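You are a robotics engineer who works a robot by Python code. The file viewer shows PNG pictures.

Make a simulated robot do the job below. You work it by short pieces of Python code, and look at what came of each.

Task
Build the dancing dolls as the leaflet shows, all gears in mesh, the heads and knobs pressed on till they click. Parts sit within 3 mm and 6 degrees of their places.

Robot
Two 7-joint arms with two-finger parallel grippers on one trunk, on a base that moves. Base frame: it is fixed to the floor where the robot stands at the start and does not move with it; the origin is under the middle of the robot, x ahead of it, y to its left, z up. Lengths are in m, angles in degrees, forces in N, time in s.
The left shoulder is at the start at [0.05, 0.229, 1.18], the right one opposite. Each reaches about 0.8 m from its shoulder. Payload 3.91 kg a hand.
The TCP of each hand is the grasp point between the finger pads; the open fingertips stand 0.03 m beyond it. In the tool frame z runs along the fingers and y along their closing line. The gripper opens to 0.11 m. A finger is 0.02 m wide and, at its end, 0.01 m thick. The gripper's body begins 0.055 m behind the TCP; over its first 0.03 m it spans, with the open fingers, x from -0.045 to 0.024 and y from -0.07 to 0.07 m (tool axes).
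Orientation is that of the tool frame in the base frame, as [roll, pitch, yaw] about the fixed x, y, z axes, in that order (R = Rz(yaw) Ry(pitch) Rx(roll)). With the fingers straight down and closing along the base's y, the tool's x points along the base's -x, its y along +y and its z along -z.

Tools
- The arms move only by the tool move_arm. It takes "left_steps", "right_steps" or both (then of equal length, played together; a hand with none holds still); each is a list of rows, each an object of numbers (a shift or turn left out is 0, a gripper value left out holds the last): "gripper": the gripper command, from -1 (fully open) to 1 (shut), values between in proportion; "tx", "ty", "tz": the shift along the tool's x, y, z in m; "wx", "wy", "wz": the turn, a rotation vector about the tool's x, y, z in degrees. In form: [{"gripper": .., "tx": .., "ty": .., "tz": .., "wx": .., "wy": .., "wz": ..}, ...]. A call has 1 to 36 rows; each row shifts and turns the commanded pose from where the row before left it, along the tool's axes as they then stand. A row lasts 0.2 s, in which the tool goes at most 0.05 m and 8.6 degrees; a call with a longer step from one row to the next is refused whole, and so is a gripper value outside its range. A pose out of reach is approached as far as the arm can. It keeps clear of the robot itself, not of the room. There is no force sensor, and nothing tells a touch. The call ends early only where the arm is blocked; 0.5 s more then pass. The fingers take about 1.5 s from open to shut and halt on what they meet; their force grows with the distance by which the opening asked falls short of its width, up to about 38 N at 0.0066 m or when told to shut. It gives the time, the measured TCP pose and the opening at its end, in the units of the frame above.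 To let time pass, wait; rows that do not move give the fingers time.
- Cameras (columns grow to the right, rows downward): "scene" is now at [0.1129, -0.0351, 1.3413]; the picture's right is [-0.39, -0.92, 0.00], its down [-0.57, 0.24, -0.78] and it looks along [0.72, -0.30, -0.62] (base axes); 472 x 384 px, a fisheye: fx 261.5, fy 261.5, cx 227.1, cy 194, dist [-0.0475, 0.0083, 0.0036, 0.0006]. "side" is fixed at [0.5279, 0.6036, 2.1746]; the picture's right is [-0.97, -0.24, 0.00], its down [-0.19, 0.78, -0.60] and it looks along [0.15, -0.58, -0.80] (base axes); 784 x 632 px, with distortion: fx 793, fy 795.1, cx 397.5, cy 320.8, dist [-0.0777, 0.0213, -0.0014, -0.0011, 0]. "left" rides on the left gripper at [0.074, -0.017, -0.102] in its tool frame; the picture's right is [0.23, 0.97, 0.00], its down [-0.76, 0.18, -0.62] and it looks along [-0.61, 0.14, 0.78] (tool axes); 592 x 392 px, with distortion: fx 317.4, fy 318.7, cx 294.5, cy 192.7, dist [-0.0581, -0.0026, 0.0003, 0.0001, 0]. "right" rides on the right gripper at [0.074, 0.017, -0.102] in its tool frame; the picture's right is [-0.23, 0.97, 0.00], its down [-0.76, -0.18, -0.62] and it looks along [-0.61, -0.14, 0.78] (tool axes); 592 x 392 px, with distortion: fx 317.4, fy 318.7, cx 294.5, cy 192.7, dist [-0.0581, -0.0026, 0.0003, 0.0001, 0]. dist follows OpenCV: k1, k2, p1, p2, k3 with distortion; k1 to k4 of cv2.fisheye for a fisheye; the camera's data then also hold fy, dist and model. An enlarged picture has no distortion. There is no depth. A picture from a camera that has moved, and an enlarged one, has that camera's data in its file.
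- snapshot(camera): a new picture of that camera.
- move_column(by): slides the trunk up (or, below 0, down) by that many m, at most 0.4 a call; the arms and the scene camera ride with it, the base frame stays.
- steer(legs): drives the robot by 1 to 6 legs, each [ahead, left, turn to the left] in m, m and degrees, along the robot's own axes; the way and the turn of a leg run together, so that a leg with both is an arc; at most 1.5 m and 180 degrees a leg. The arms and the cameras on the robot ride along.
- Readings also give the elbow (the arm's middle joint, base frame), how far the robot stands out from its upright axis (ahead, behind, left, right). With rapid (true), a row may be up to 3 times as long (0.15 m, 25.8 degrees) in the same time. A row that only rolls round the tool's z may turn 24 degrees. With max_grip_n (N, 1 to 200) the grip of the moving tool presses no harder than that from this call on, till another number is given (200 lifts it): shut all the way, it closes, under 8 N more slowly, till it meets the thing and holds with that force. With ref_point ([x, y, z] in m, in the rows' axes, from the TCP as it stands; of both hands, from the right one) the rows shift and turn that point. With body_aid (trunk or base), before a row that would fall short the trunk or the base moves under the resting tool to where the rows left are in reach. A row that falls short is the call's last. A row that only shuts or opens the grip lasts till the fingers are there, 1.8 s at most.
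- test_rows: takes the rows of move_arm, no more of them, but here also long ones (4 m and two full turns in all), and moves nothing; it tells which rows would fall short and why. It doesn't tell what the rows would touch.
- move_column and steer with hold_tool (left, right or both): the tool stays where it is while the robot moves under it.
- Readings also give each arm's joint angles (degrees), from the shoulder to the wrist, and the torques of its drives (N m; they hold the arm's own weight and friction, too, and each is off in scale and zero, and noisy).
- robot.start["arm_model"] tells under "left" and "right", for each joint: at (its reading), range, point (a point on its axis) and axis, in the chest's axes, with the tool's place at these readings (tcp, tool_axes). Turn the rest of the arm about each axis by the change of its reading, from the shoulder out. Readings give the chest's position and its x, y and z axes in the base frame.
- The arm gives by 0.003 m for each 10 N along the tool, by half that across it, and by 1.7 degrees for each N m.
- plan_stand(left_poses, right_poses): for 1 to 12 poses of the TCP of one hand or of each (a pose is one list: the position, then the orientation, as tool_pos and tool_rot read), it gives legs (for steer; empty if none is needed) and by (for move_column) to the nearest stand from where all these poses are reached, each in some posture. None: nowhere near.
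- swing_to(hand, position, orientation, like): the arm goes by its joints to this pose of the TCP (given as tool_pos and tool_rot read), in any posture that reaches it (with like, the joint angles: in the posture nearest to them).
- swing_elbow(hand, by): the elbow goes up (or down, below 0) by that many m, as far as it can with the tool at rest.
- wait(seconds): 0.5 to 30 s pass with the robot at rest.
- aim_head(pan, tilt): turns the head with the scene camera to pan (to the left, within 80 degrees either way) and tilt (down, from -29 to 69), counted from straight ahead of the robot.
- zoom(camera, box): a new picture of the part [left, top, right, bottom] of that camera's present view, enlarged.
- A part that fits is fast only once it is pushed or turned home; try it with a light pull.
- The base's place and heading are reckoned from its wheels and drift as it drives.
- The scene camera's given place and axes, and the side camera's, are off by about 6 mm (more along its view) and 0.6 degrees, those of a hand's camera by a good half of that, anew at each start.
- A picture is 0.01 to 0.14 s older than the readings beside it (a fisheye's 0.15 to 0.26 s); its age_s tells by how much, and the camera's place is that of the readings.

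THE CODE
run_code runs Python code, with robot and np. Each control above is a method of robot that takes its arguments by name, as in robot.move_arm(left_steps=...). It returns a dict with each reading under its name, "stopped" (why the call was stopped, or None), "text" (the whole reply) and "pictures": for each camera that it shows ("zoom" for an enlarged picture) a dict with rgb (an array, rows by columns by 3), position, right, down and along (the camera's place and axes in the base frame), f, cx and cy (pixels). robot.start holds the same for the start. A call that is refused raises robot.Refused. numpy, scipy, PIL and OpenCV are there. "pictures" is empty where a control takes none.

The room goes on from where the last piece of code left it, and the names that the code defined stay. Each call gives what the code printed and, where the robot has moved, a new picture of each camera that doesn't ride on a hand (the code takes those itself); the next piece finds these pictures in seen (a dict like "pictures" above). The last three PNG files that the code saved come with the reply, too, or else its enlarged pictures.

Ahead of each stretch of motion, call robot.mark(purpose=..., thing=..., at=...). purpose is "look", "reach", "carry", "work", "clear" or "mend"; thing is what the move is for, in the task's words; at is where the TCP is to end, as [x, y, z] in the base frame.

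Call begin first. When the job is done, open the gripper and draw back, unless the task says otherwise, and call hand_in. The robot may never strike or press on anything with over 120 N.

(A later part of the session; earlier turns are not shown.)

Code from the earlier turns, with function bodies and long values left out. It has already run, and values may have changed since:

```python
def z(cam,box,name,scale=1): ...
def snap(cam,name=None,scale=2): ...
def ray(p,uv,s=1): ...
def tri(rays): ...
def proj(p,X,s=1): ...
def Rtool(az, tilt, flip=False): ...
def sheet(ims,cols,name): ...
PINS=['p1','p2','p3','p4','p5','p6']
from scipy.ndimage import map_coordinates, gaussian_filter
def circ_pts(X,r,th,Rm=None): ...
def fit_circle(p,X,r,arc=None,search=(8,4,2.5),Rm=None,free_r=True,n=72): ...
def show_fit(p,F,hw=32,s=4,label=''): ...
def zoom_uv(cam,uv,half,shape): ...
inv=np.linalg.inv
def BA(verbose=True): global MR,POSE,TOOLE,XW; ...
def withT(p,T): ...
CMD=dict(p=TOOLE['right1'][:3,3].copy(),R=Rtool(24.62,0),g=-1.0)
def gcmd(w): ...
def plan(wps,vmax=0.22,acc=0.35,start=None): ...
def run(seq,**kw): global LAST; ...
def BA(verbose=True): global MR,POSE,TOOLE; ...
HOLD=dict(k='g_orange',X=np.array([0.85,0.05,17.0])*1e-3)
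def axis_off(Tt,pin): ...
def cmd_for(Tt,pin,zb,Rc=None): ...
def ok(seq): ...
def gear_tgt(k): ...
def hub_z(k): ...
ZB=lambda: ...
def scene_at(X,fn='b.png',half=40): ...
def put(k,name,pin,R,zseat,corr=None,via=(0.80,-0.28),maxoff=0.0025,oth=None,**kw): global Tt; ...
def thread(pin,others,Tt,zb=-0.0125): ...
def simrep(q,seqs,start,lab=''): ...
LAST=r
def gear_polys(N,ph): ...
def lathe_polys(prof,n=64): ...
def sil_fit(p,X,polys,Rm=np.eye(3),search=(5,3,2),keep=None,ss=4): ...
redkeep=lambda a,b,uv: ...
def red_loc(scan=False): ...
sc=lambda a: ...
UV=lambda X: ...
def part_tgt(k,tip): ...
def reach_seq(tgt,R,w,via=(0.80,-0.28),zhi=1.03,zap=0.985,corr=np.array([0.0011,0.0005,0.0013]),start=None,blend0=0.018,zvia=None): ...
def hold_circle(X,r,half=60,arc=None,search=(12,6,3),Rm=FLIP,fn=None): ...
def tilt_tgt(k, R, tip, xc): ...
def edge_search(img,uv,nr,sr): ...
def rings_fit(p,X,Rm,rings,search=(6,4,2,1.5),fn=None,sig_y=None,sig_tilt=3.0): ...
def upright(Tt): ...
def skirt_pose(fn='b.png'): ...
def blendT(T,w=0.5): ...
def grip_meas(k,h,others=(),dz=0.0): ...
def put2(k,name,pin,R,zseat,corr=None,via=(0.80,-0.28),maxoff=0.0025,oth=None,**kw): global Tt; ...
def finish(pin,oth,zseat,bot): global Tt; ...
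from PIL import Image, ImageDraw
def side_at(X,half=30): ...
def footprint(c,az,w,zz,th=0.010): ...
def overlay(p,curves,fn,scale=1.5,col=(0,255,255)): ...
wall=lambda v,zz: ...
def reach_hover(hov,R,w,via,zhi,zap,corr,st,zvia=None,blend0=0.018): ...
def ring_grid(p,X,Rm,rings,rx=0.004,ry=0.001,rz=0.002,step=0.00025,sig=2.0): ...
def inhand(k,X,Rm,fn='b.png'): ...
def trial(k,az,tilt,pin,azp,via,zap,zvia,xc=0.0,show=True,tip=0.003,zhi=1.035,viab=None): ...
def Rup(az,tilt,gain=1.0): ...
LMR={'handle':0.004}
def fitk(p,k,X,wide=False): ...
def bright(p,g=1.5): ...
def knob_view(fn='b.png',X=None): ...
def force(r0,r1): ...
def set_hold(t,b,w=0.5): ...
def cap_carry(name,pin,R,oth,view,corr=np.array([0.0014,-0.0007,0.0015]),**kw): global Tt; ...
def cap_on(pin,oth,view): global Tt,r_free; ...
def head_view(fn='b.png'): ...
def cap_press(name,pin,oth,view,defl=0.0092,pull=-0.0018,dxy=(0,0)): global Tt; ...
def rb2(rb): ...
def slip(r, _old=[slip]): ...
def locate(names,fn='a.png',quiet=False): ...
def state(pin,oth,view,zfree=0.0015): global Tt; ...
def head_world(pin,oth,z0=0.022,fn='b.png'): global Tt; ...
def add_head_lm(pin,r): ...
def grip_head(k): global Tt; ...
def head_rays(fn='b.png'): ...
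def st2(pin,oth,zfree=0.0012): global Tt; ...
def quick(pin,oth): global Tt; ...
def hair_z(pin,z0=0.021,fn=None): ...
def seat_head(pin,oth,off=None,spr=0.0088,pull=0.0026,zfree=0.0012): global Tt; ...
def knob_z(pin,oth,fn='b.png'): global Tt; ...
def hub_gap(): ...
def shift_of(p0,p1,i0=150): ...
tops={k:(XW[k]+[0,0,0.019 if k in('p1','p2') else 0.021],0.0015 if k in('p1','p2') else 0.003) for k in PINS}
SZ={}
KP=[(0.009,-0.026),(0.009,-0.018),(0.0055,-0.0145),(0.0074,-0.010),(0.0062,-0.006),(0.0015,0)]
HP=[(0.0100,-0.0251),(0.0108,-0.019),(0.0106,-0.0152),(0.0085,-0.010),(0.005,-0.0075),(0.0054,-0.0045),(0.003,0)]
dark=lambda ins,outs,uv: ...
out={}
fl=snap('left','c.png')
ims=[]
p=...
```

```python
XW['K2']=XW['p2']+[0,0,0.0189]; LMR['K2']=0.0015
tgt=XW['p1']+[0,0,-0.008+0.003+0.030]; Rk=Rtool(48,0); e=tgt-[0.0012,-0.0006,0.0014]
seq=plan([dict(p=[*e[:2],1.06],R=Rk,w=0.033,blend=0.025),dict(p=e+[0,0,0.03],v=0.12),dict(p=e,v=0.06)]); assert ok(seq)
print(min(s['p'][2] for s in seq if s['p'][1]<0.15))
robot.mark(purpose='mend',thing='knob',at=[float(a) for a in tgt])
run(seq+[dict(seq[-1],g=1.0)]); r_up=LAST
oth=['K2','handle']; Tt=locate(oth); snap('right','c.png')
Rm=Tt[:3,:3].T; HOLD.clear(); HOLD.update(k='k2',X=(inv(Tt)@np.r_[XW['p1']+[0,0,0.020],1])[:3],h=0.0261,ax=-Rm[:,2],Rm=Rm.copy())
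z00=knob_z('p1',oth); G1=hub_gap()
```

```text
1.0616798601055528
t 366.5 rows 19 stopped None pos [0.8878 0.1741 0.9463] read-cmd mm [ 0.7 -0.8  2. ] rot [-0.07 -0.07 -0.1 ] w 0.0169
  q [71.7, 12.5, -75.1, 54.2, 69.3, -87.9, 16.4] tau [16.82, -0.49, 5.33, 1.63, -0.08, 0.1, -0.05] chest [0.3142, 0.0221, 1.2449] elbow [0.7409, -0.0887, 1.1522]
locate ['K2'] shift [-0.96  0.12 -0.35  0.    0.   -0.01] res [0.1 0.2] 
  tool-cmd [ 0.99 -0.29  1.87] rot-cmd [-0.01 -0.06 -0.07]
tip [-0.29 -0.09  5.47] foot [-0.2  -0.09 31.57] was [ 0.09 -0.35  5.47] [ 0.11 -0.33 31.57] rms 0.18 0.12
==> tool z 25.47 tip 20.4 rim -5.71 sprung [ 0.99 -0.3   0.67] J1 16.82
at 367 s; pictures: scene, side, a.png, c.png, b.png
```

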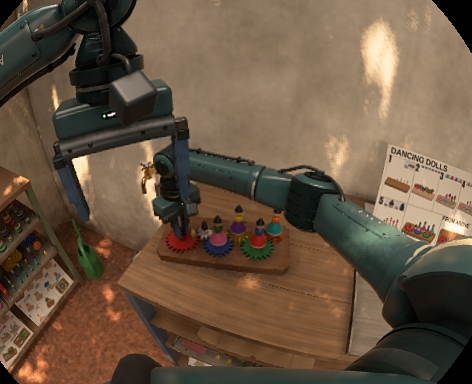

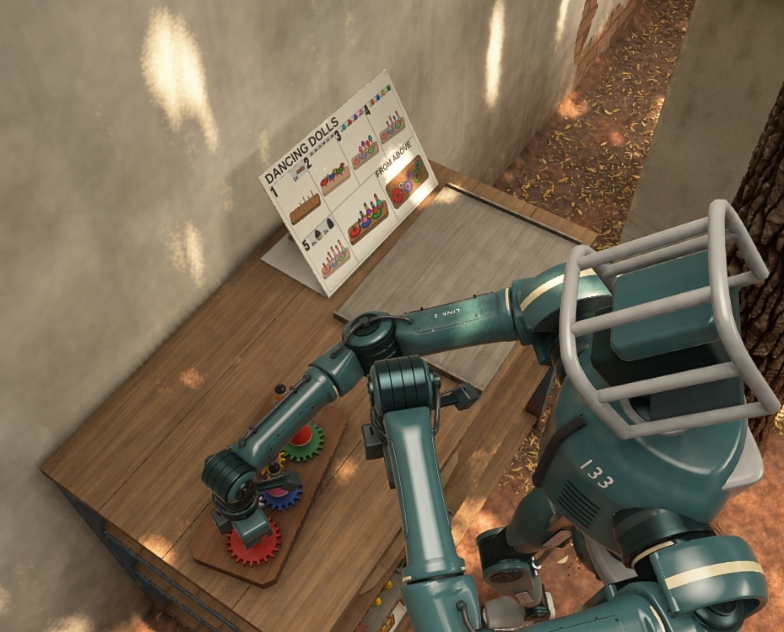

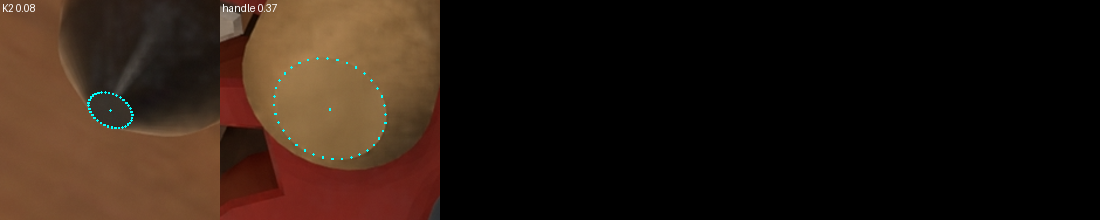

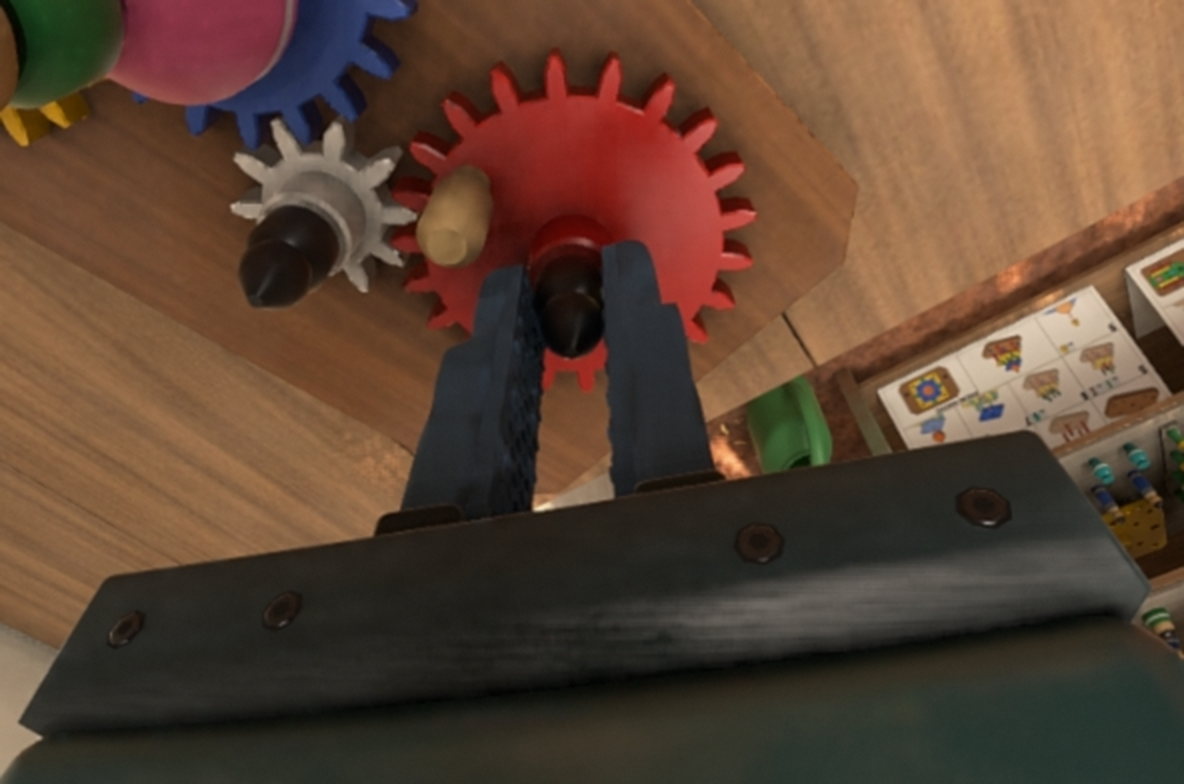

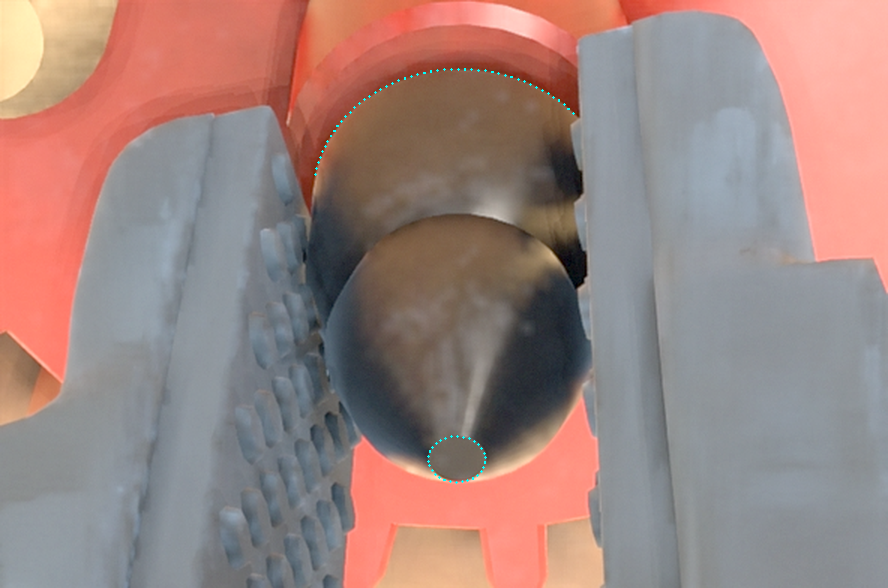

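```python
HOLD['X']=np.array([-0.00005,-0.00005,0.0051])
run(plan([dict(p=CMD['p']+[0,0,0.003],v=0.03)])); force(r_up,LAST); knob_z('p1',oth,'a.png')
run(plan([dict(p=CMD['p']+[0,0,0.0085],v=0.03)])); r_up=LAST; knob_z('p1',oth,'b.png'); top,bot=axis_off(Tt,'p1')
```

```text
t 367.2 rows 2 stopped None pos [0.8874 0.1751 0.9481] read-cmd mm [0.3 0.2 0.8] rot [-0.07 -0.07 -0.1 ] w 0.0169
  q [71.9, 12.7, -75.0, 54.7, 69.3, -88.3, 16.6] tau [16.67, -1.59, 5.24, 1.28, 0.07, 0.01, -0.08] chest [0.3142, 0.0221, 1.2449] elbow [0.7423, -0.0898, 1.1542]
  force on hand about [ 0.1 -1.5  0.9]
tip [-0.02 -0.03  5.1 ] foot [-0.01 -0.04 31.2 ] was [-0.05 -0.05  5.1 ] [-0.04 -0.02 31.2 ] rms 0.11 0.12
==> tool z 28.12 tip 22.33 rim -3.92 sprung [ 0.35 -0.26  0.32] J1 16.67
t 368.1 rows 2 stopped None pos [0.8884 0.1741 0.9585] read-cmd mm [ 1.3 -0.8  2.7] rot [-0.07 -0.07 -0.1 ] w 0.0169
  q [72.6, 12.9, -74.6, 55.4, 69.6, -89.3, 16.9] tau [16.76, -0.92, 5.26, 1.35, 0.02, 0.04, -0.07] chest [0.3142, 0.0221, 1.2449] elbow [0.7439, -0.0902, 1.1598]
tip [-0.02 -0.03  5.1 ] foot [-0.03 -0.06 31.2 ] was [-0.05 -0.05  5.1 ] [-0.04 -0.02 31.2 ] rms 0.14 0.17
==> tool z 37.16 tip 32.06 rim 6.02 sprung [0.71 0.1  0.86] J1 16.76
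  top - pin [-0.41  0.7  32.06] bottom - pin [-0.43  0.72  5.96]
at 368 s; pictures: scene, side, a.png, b.png
```

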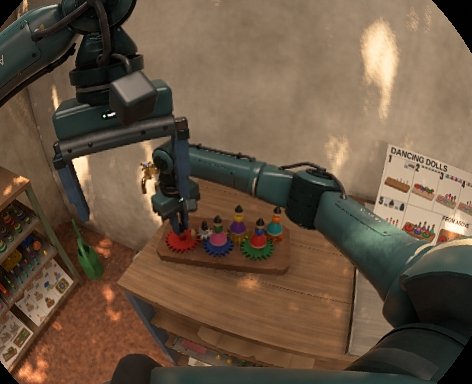

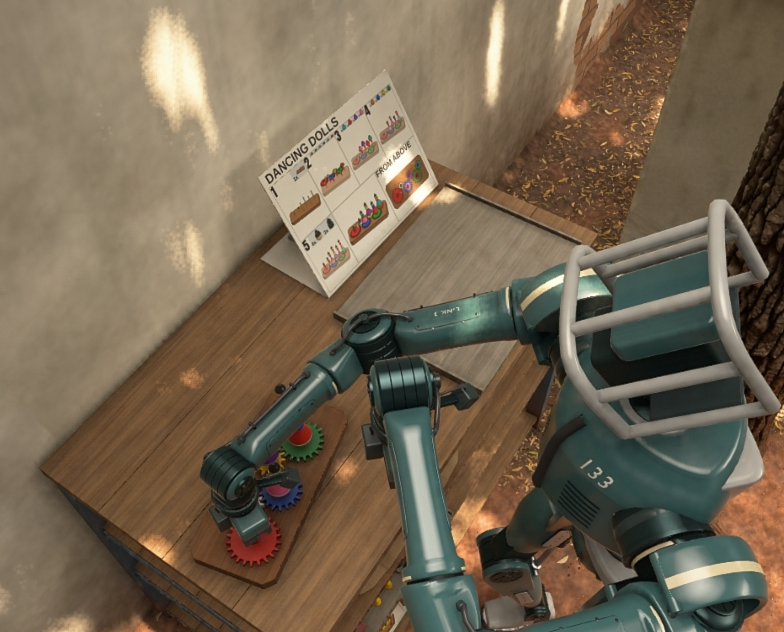

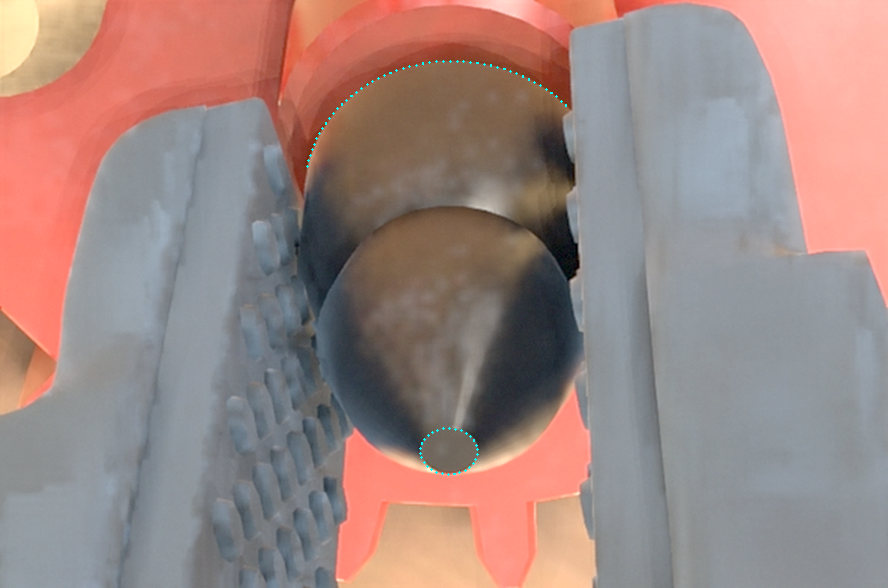

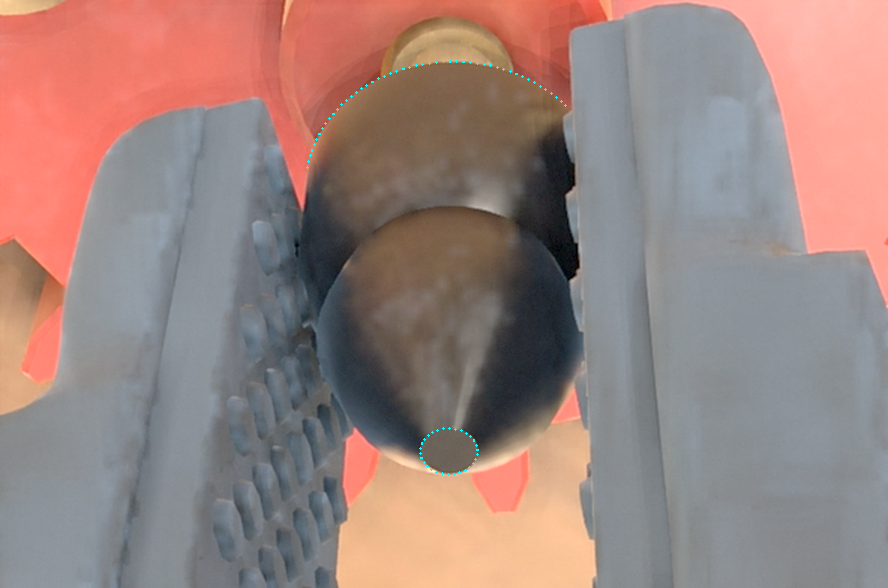

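```python
def gap_px():
    """apparent distance from the knob's rim to the hub's outer edge, mm across the view"""
    full=snap('right'); B=HOLD['X']+HOLD['ax']*0.0261
    pk=withT(zoom_uv('right',proj(withT(full,MR),B+[0.009,0,0])[0],40,full['rgb'].shape),MR); xs=np.arange(0.006,0.017,0.00002)
    uv=proj(pk,np.array([B+[x,0,0] for x in xs])); g=gaussian_filter(pk['rgb'].astype(float),(1,1,0))
    pr=np.mean([[map_coordinates(g[...,c],[uv[:,1],uv[:,0]+du],order=1) for c in range(3)] for du in (-6,-3,0,3,6)],0); gr=np.linalg.norm(np.gradient(pr,axis=1),axis=0)
    from scipy.signal import find_peaks
    i,_=find_peaks(gr,height=0.15*gr.max(),distance=20); print('  edges at',np.round(xs[i]*1e3,2),np.round(gr[i],1))
T=Tt.copy(); T[:2,3]=CMD['p'][:2]+0.6*(Tt[:2,3]-CMD['p'][:2])+0.4*np.array([0.0011,-0.0005]); T[2,3]=CMD['p'][2]+0.0016
a=cmd_for(T,'p1',0.0032); b=cmd_for(T,'p1',-0.0042); print(np.round((a-CMD['p'])*1e3,2))
robot.mark(purpose='work',thing='knob',at=[float(XW['p1'][0]),float(XW['p1'][1]),float(z00-0.0013)])
run(plan([dict(p=a,v=0.02,blend=0.0005),dict(p=b,v=0.025)])); knob_z('p1',oth,'a.png'); top,bot=axis_off(Tt,'p1')
if bot[2]<-0.002:
    zs=z00-0.0013
    run(plan([dict(p=np.r_[CMD['p'][:2],zs-0.0016-0.009],v=0.018)])); force(r_up,LAST); zp=knob_z('p1',oth,'a.png'); gap_px()
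    run(plan([dict(p=np.r_[CMD['p'][:2],zs-0.0016+0.0021],v=0.025)])); force(r_up,LAST); knob_z('p1',oth,'b.png'); gap_px()
```

```text
[ 0.27 -0.48 -2.3 ]
t 368.9 rows 3 stopped None pos [0.8878 0.1735 0.9471] read-cmd mm [ 0.4 -0.9  1. ] rot [-0.07 -0.07 -0.1 ] w 0.0169
  q [71.6, 12.6, -74.8, 54.5, 69.1, -88.3, 16.5] tau [15.68, -0.9, 4.87, 1.47, -0.1, 0.04, -0.05] chest [0.3142, 0.0221, 1.2449] elbow [0.7407, -0.0851, 1.1535]
tip [-0.02 -0.02  5.1 ] foot [-0.01 -0.04 31.2 ] was [-0.05 -0.05  5.1 ] [-0.04 -0.02 31.2 ] rms 0.15 0.15
==> tool z 26.29 tip 19.99 rim -6.41 sprung [ 0.44 -1.03 -0.31] J1 15.68
  top - pin [-0.42 -0.91 21.19] bottom - pin [-0.45 -0.91 -4.91]
t 370.0 rows 4 stopped None pos [0.8879 0.1736 0.9444] read-cmd mm [ 0.5 -0.8 10.2] rot [ 0.08 -0.21 -0.1 ] w 0.0169
  q [71.3, 12.2, -74.7, 53.6, 68.7, -87.7, 16.0] tau [8.48, -1.58, 2.23, 0.34, -0.06, 0.85, -0.09] chest [0.3124, 0.022, 1.2454] elbow [0.7409, -0.0869, 1.1513]
  force on hand about [-1.2 -3.9 16.7]
tip [-0.04 -0.02  5.1 ] foot [-0.03 -0.04 31.2 ] was [-0.05 -0.05  5.1 ] [-0.04 -0.02 31.2 ] rms 0.16 0.13
==> tool z 23.89 tip 18.85 rim -7.04 sprung [0.66 0.25 9.13] J1 8.48
  edges at [ 9.06  9.46 10.16 11.16 12.66] [1.2 1.5 0.7 3.2 2.5]
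t 370.7 rows 3 stopped None pos [0.888  0.1737 0.9444] read-cmd mm [ 0.6 -0.7 -0.9] rot [-0.  -0.  -0.2] w 0.0169
  q [71.4, 12.3, -74.6, 54.0, 68.7, -88.2, 16.3] tau [17.13, -1.29, 5.89, 2.46, 0.06, 0.35, 0.02] chest [0.3129, 0.0214, 1.2435] elbow [0.7399, -0.0887, 1.149]
  force on hand about [ 1.  -0.6 -1.4]
tip [-0.09 -0.02  5.1 ] foot [-0.05 -0.05 31.2 ] was [-0.05 -0.05  5.1 ] [-0.04 -0.02 31.2 ] rms 0.15 0.09
==> tool z 23.82 tip 19.15 rim -6.91 sprung [ 0.89  0.35 -2.04] J1 17.13
  edges at [ 9.04  9.46 10.16 11.16 12.68] [1.4 1.7 0.8 3.2 2.7]
at 371 s; pictures: scene, side, a.png, b.png
```

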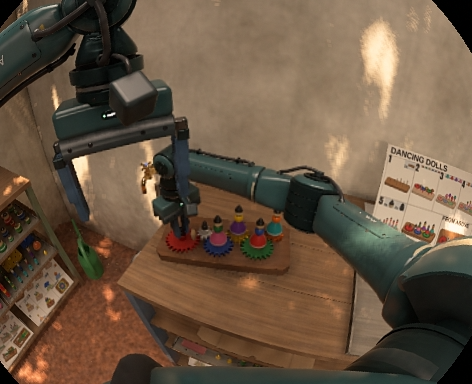

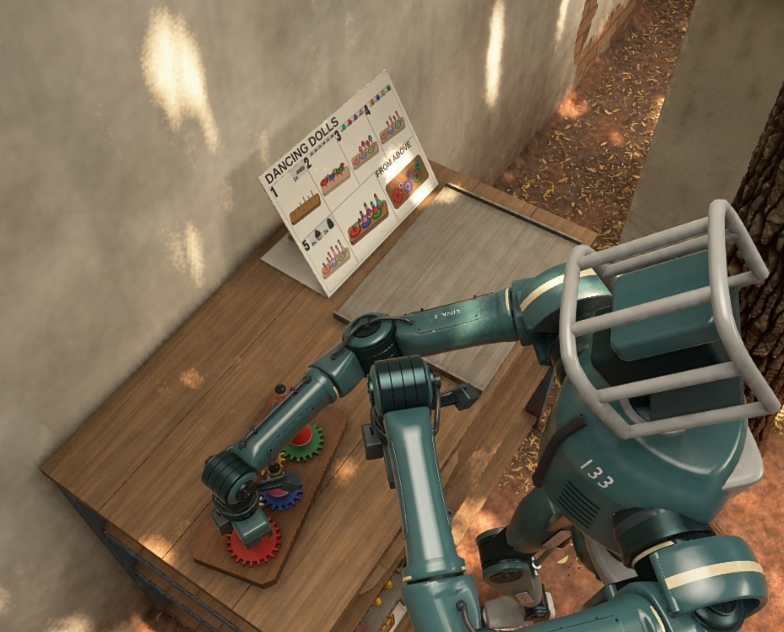

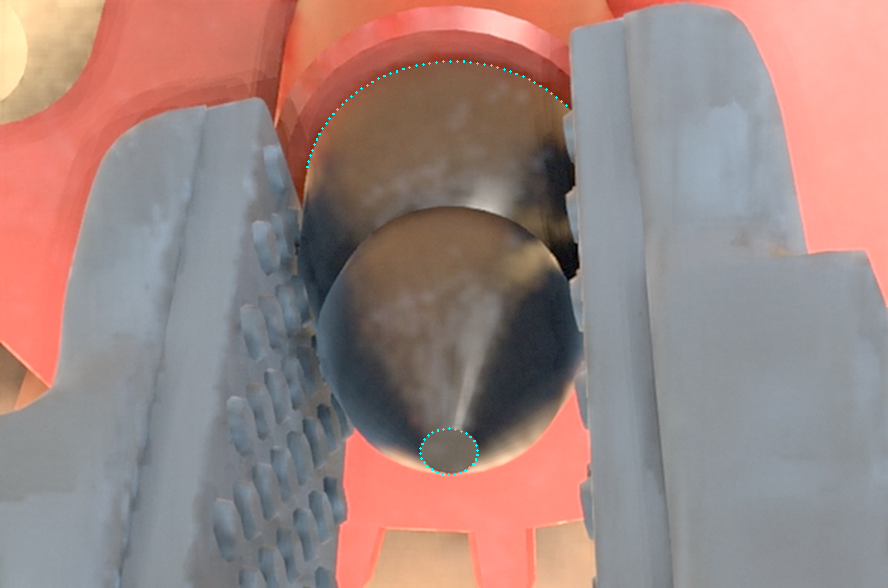

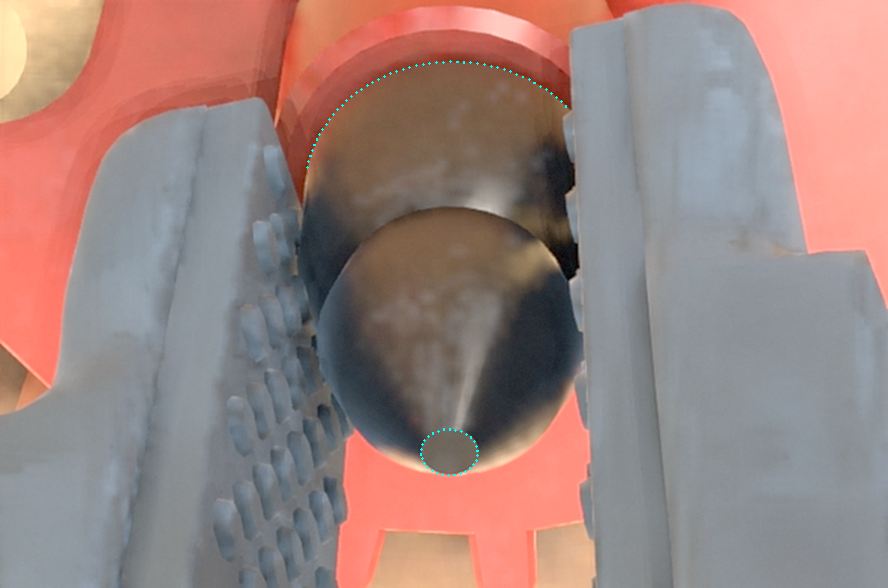

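```python
robot.mark(purpose='clear',thing='knob',at=[0.77,-0.20,1.08])
c=dict(CMD,p=CMD['p']-[0,0,0.003]); run([c,dict(c,g=gcmd(0.033))]); knob_z('p1',oth,'b.png')
HOLD['X']=(inv(Tt)@np.r_[XW['p1']+[0,0,0.0189],1])[:3]; gap_px()
```

```text
t 371.6 rows 2 stopped None pos [0.8889 0.1757 0.9422] read-cmd mm [ 1.5  1.3 -0.1] rot [-0.  -0.  -0.2] w 0.033
  q [71.3, 12.2, -74.6, 53.8, 68.6, -88.0, 16.2] tau [15.78, -0.39, 5.22, 1.74, -0.04, 0.14, -0.04] chest [0.3128, 0.0214, 1.2438] elbow [0.7386, -0.0862, 1.1523]
tip [ 1.82 -0.57  5.1 ] foot [ 1.93 -1.03 31.2 ] was [-0.05 -0.05  5.1 ] [-0.04 -0.02 31.2 ] rms 0.83 0.57
==> tool z 22.42 tip 15.78 rim -10.66 sprung [ 0.69  1.19 -0.45] J1 15.78
  edges at [ 8.8   9.36  9.88 10.86 12.36] [0.7 1.7 0.8 3.1 2.5]
at 372 s; pictures: scene, side, b.png
```

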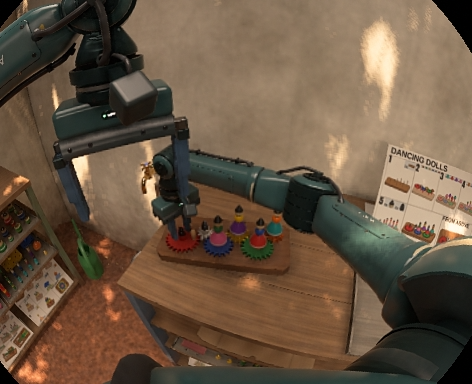

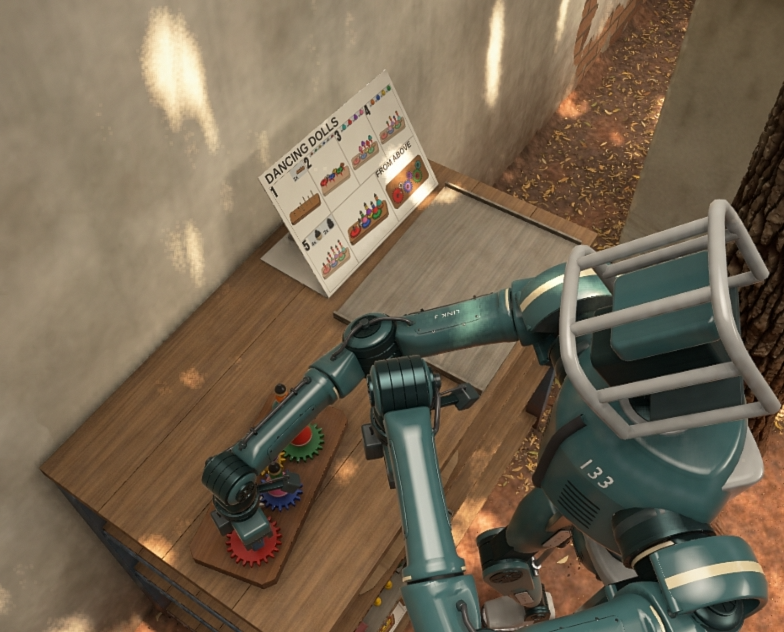

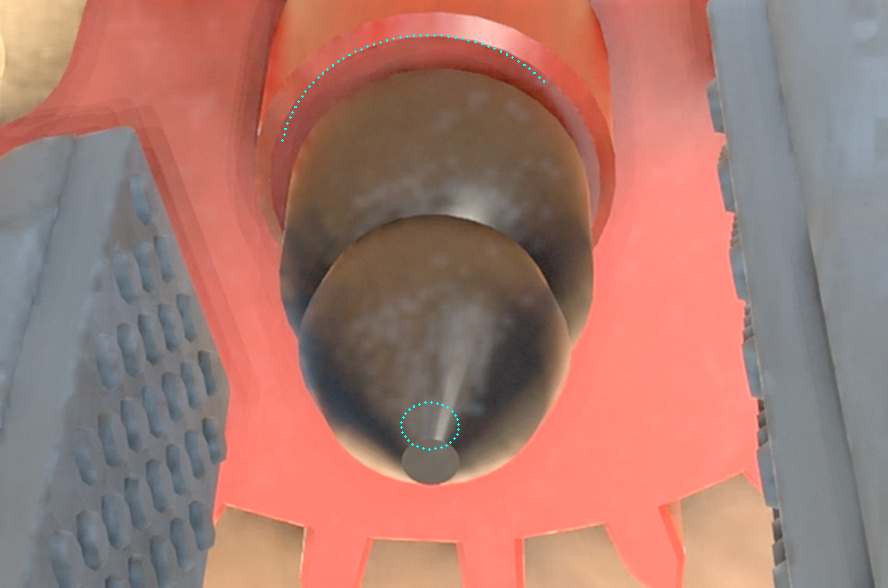

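```python
end=np.array([0.77,-0.20,1.08])
seq=plan([dict(p=[*CMD['p'][:2],1.07],blend=0.025,v=0.15,R=CMD['R'],w=0.033),dict(p=end,R=Rtool(0,0),w=0.11)]); assert ok(seq)
run(seq+[seq[-1]])
def final_meas():
    ims=[]
    for k in PINS:
        kn=k in('p1','p2'); X=tops[k][0]
        ps=[bright(withT(scene_at(X-[0,0,0.012],'b.png',14),POSE['scene1']),1.3),bright(side_at(X-[0,0,0.012],22),1.3)]; rs=[]; rm=[]
        for p in ps:
            if kn: F=sil_fit(p,X,lathe_polys(KP),search=(6,4,2,2),keep=lambda i,o,u:(i.max(1)<115)&(o.max(1)>135))
            else:
                F=fit_circle(p,X-[0,0,0.01519],0.0106,search=(7,4,2),arc=(-60,60),n=80,free_r=False)
            rs.append(ray(p,F['uv'])); rm.append(round(F['rms'],2)); hw=int(0.02*p['f']/np.linalg.norm(X-p['position'])); ims.append(show_fit(p,F,hw,100/hw,k))
        ref=X if kn else X-[0,0,0.01519]
        Xq,res=tri(rs); one=[round((tri([(XW[k],np.array([0,0,1.])),r])[0][2]-ref[2])*1e3,2) for r in rs]
        print(k,'triangulated - expected',np.round((Xq-ref)*1e3,2),'miss',round(res[0]*2e3,2),'on axis (scene, side)',one,'rms',rm)
    sheet(ims[0::2]+ims[1::2],6,'a.png')
final_meas(); z('scene',[150,188,300,288],'b.png',2.2)
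```

```text
t 375.6 rows 19 stopped None pos [ 0.7711 -0.2021  1.0812] read-cmd mm [ 1.1 -2.1  1.2] rot [ 0.2 -0.2  0.1] w 0.1101
  q [67.8, 92.0, -63.2, 124.5, 93.2, -93.0, 57.3] tau [4.33, 3.58, 6.15, -0.36, 0.05, 0.08, 0.0] chest [0.3145, 0.0224, 1.2456] elbow [0.5911, -0.4433, 1.2511]
p1 triangulated - expected [-0.32 -0.44 -2.78] miss 0.45 on axis (scene, side) [np.float64(-3.38), np.float64(-1.93)] rms [0.6, 0.19]
p2 triangulated - expected [-0.39 -0.51 -1.85] miss 0.3 on axis (scene, side) [np.float64(-2.42), np.float64(-1.18)] rms [0.24, 0.2]
p3 triangulated - expected [-0.41 -0.44 -1.27] miss 0.27 on axis (scene, side) [np.float64(-1.82), np.float64(-0.7)] rms [0.04, 0.19]
p4 triangulated - expected [-0.5  -0.69 -1.54] miss 0.34 on axis (scene, side) [np.float64(-2.11), np.float64(-0.67)] rms [0.07, 0.17]
p5 triangulated - expected [-0.59 -0.48 -1.23] miss 0.41 on axis (scene, side) [np.float64(-1.93), np.float64(-0.58)] rms [0.04, 0.23]
p6 triangulated - expected [-0.81 -0.81 -1.58] miss 0.48 on axis (scene, side) [np.float64(-2.33), np.float64(-0.67)] rms [0.11, 0.17]
2.89 times; it has an f, cx and cy of its own
at 376 s; pictures: scene, side, a.png, b.png
```

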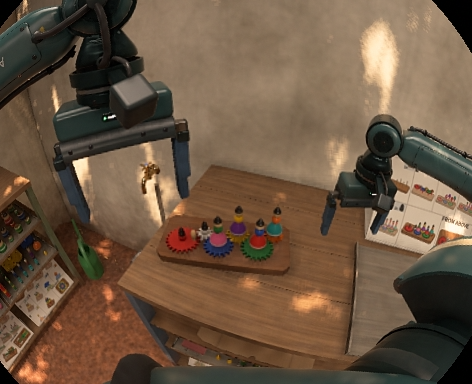

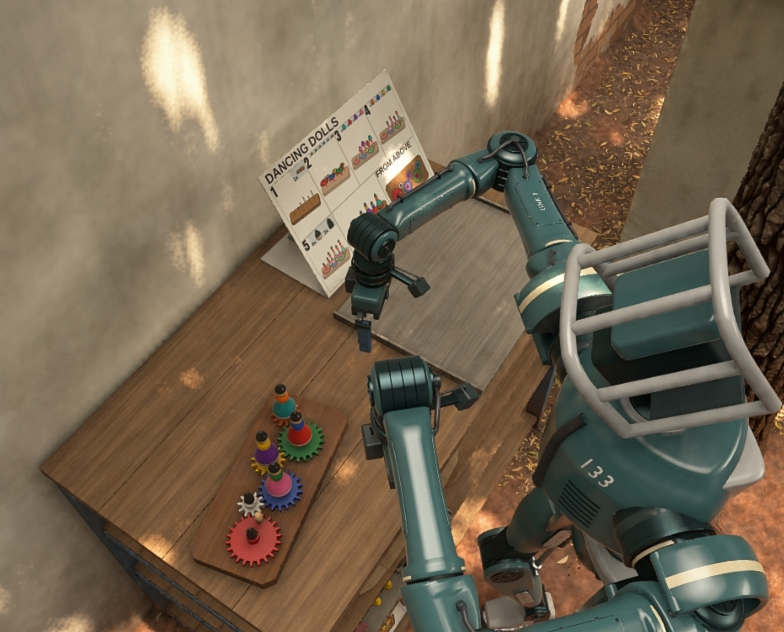

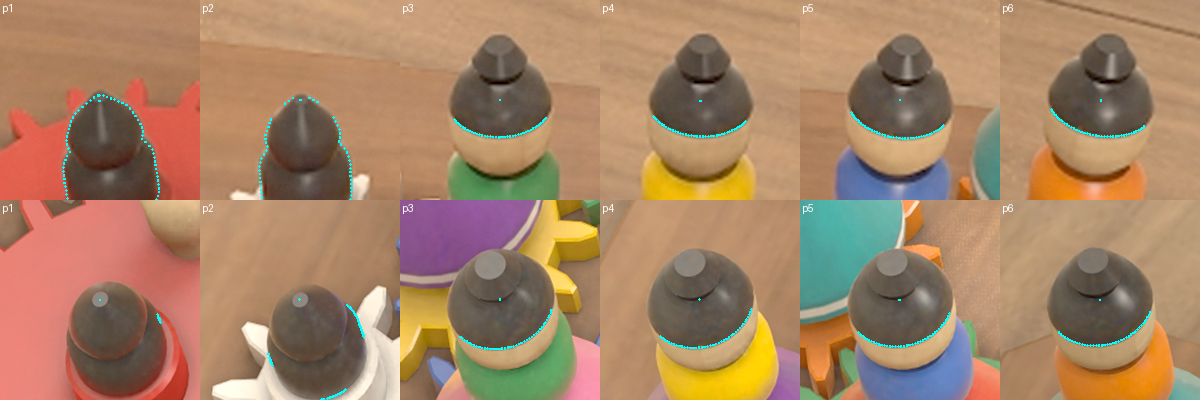

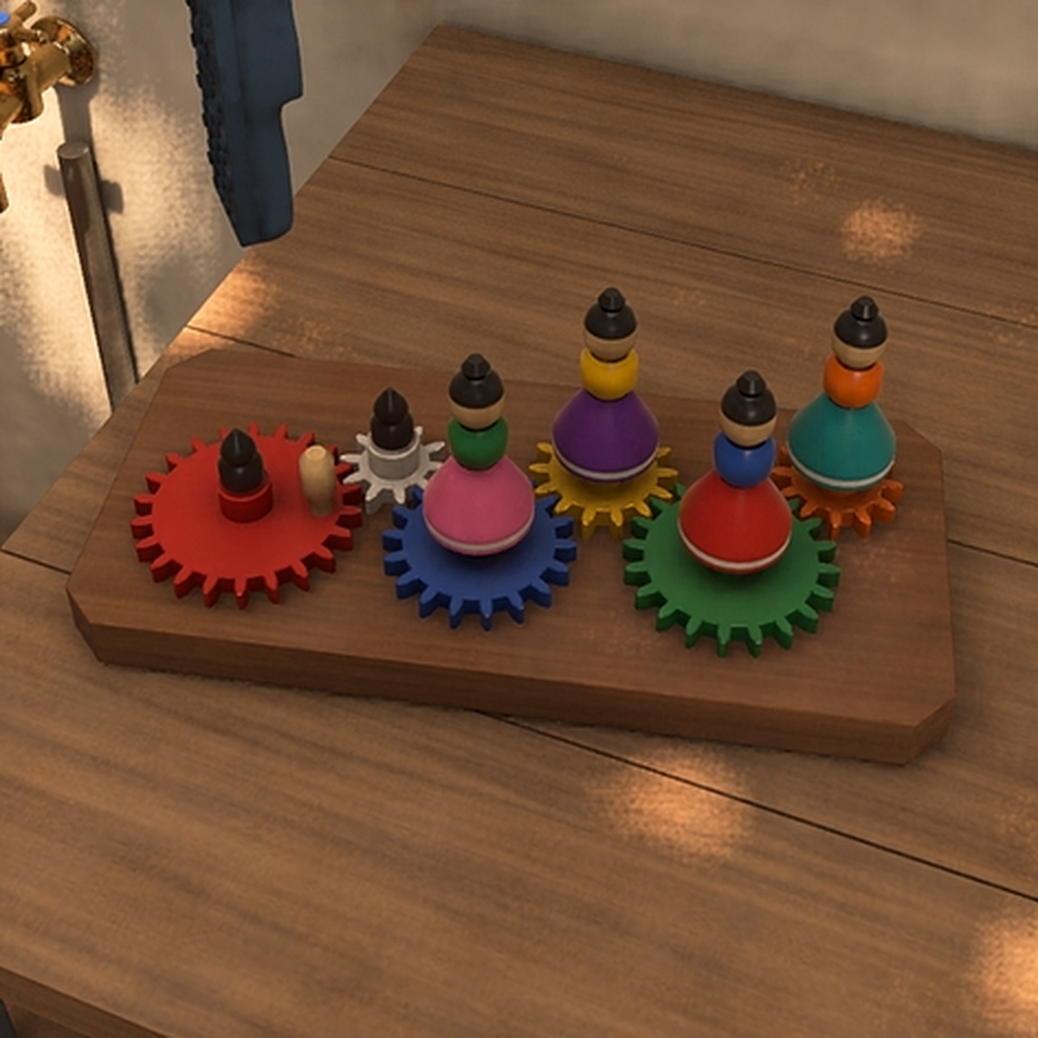

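```python
ims=[]
for k in ('p1','p2','p3','p4','p5'):
    X,r_=tops[k]; p=bright(side_at(X-[0,0,0.012],22),1.6); F=fit_circle(p,X,r_,search=(5,2.5,1.5),free_r=False)
    Xq,res=tri([(XW[k],np.array([0,0,1.])),ray(p,F['uv'])]); print(k,'top mm',round((Xq[2]-X[2])*1e3,2),'sideways',round(res[0]*2e3,2),'rms',round(F['rms'],2))
for k in ('p1','p2'):
    X=tops[k][0]; p=bright(withT(scene_at(X-[0,0,0.012],'b.png',14),POSE['scene1']),1.7)
    F=sil_fit(p,X,lathe_polys(KP),search=(6,4,2,2),keep=dark); p2=bright(side_at(X-[0,0,0.012],22),1.6); F2=sil_fit(p2,X,lathe_polys(KP),search=(6,4,2,2),keep=dark)
    Xq,res=tri([ray(p,F['uv']),ray(p2,F2['uv'])]); print(k,'triangulated',np.round((Xq-X)*1e3,2),round(res[0]*2e3,2))
z('side',[185,375,355,595],'b.png',1.4); print(LAST['right_gripper_width'],LAST['left_gripper_width'])
```

```text
p1 top mm -1.38 sideways 0.54 rms 0.12
p2 top mm -1.13 sideways 0.62 rms 0.09
p3 top mm -0.9 sideways 0.48 rms 0.14
p4 top mm -0.87 sideways 0.9 rms 0.12
p5 top mm -0.87 sideways 0.71 rms 0.14
p1 triangulated [-0.15 -0.47 -2.86] 0.64
p2 triangulated [-0.38 -0.54 -1.85] 0.43
2.84 times; it has an f, cx and cy of its own
0.1101 0.1102
at 376 s; pictures: b.png
```

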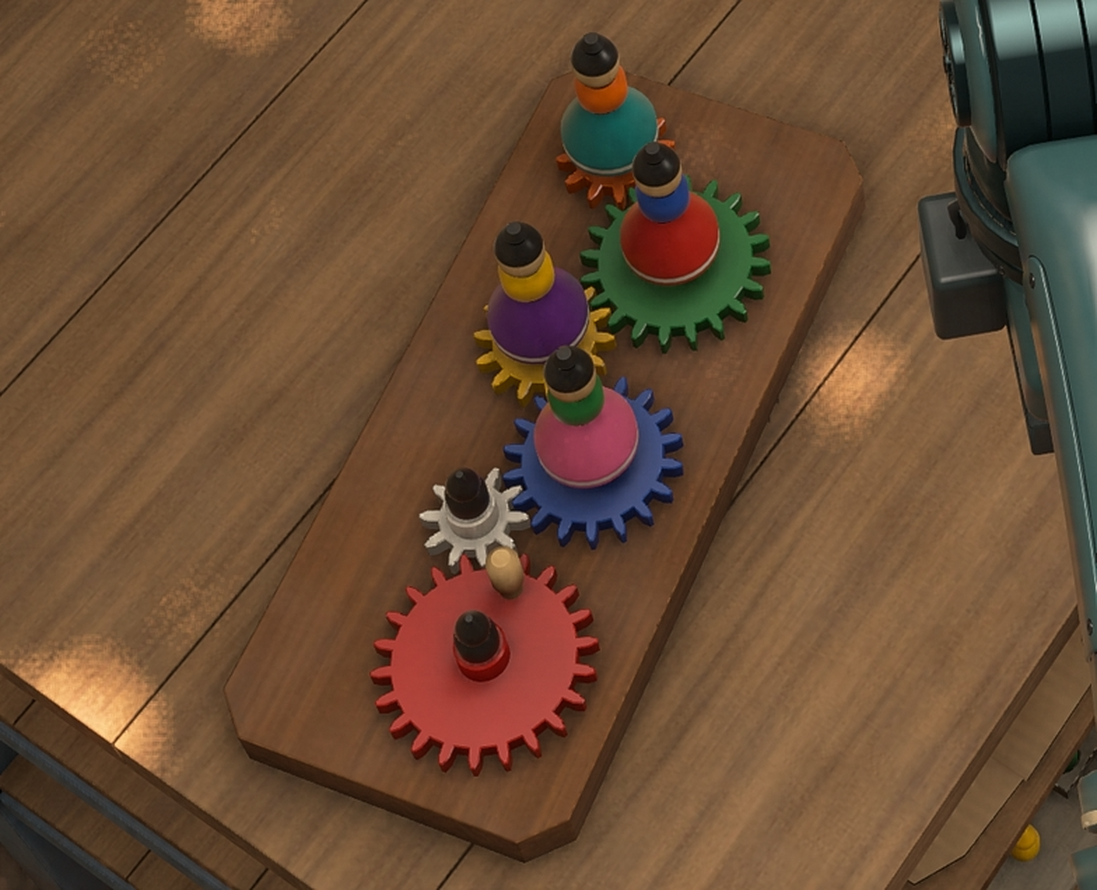

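```python
fl=snap('left'); ims=[]; R_={}
for k in ('p1','p2'):
    X=tops[k][0]; p=bright(zoom_uv('left',proj(fl,XW[k])[0],40,fl['rgb'].shape),1.5)
    ps=bright(withT(scene_at(X-[0,0,0.012],'b.png',14),POSE['scene1']),1.7)
    for nm,q_ in (('left',p),('scene',ps)):
        c=proj(q_,XW[k])[0]; hw=int(0.03*q_['f']/np.linalg.norm(X-q_['position'])); s=500/(2*hw)
        im=Image.fromarray(q_['rgb']).crop((int(c[0])-hw,int(c[1])-hw,int(c[0])+hw,int(c[1])+hw)).resize((500,500),Image.BICUBIC); d=ImageDraw.Draw(im)
        for r_,zz in ((0.0015,0.019),(0.011,-0.0235)):
            d.line([((u[0]-int(c[0])+hw+0.5)*s-0.5,(u[1]-int(c[1])+hw+0.5)*s-0.5) for u in proj(q_,circ_pts(XW[k]+[0,0,zz],r_,np.linspace(0,2*np.pi,40)))],fill='cyan')
        d.text((4,4),nm+' '+k); ims.append(im)
sheet(ims,2,'a.png')
```

```text
at 376 s; pictures: b.png, a.png
```

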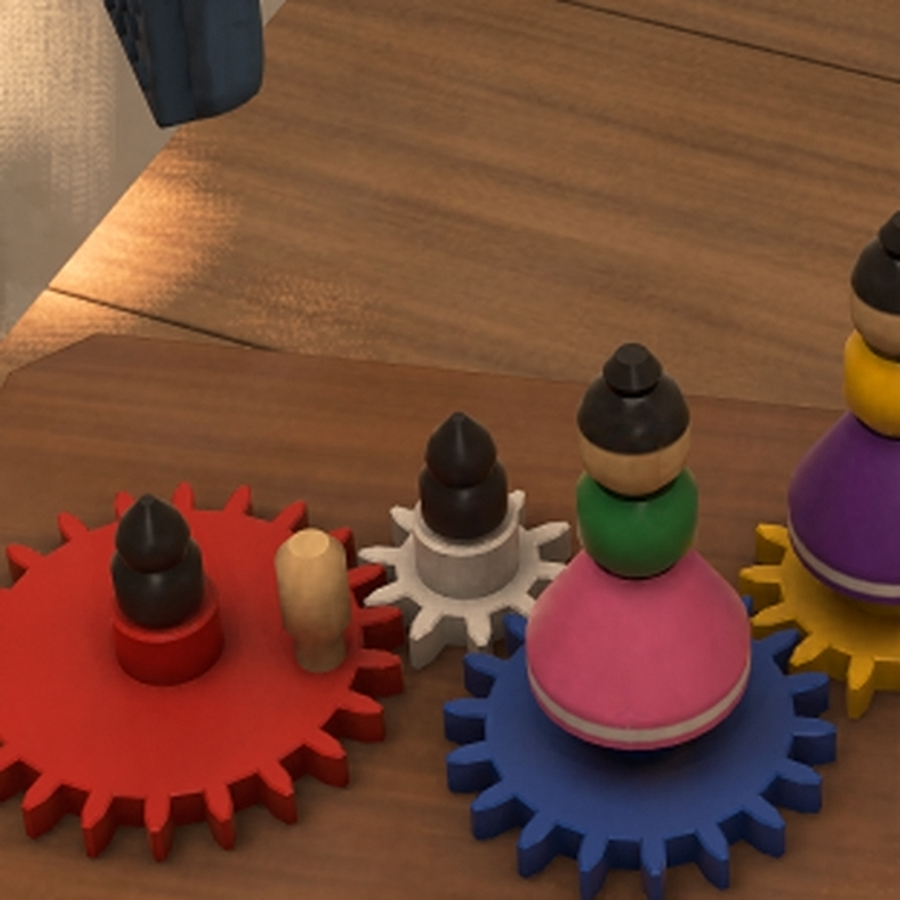

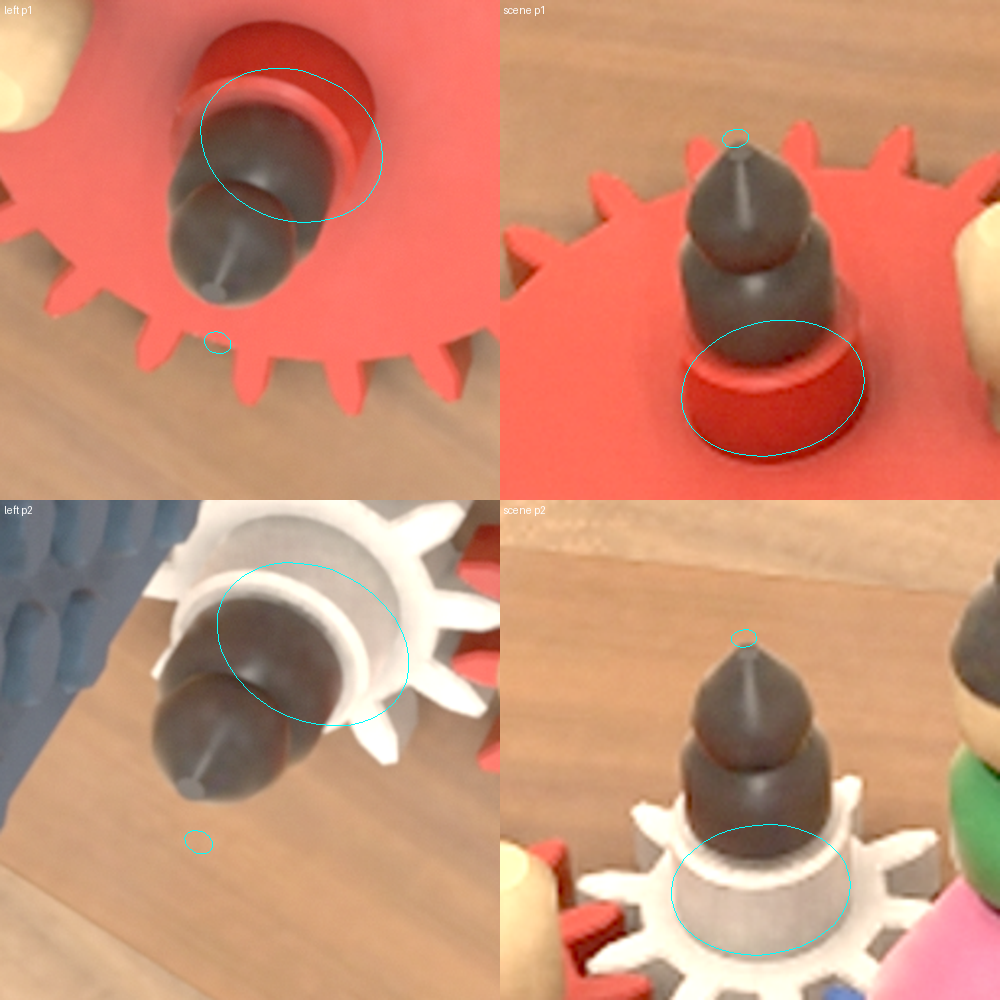

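Request:
hand_in()

```text
Handed in.
```

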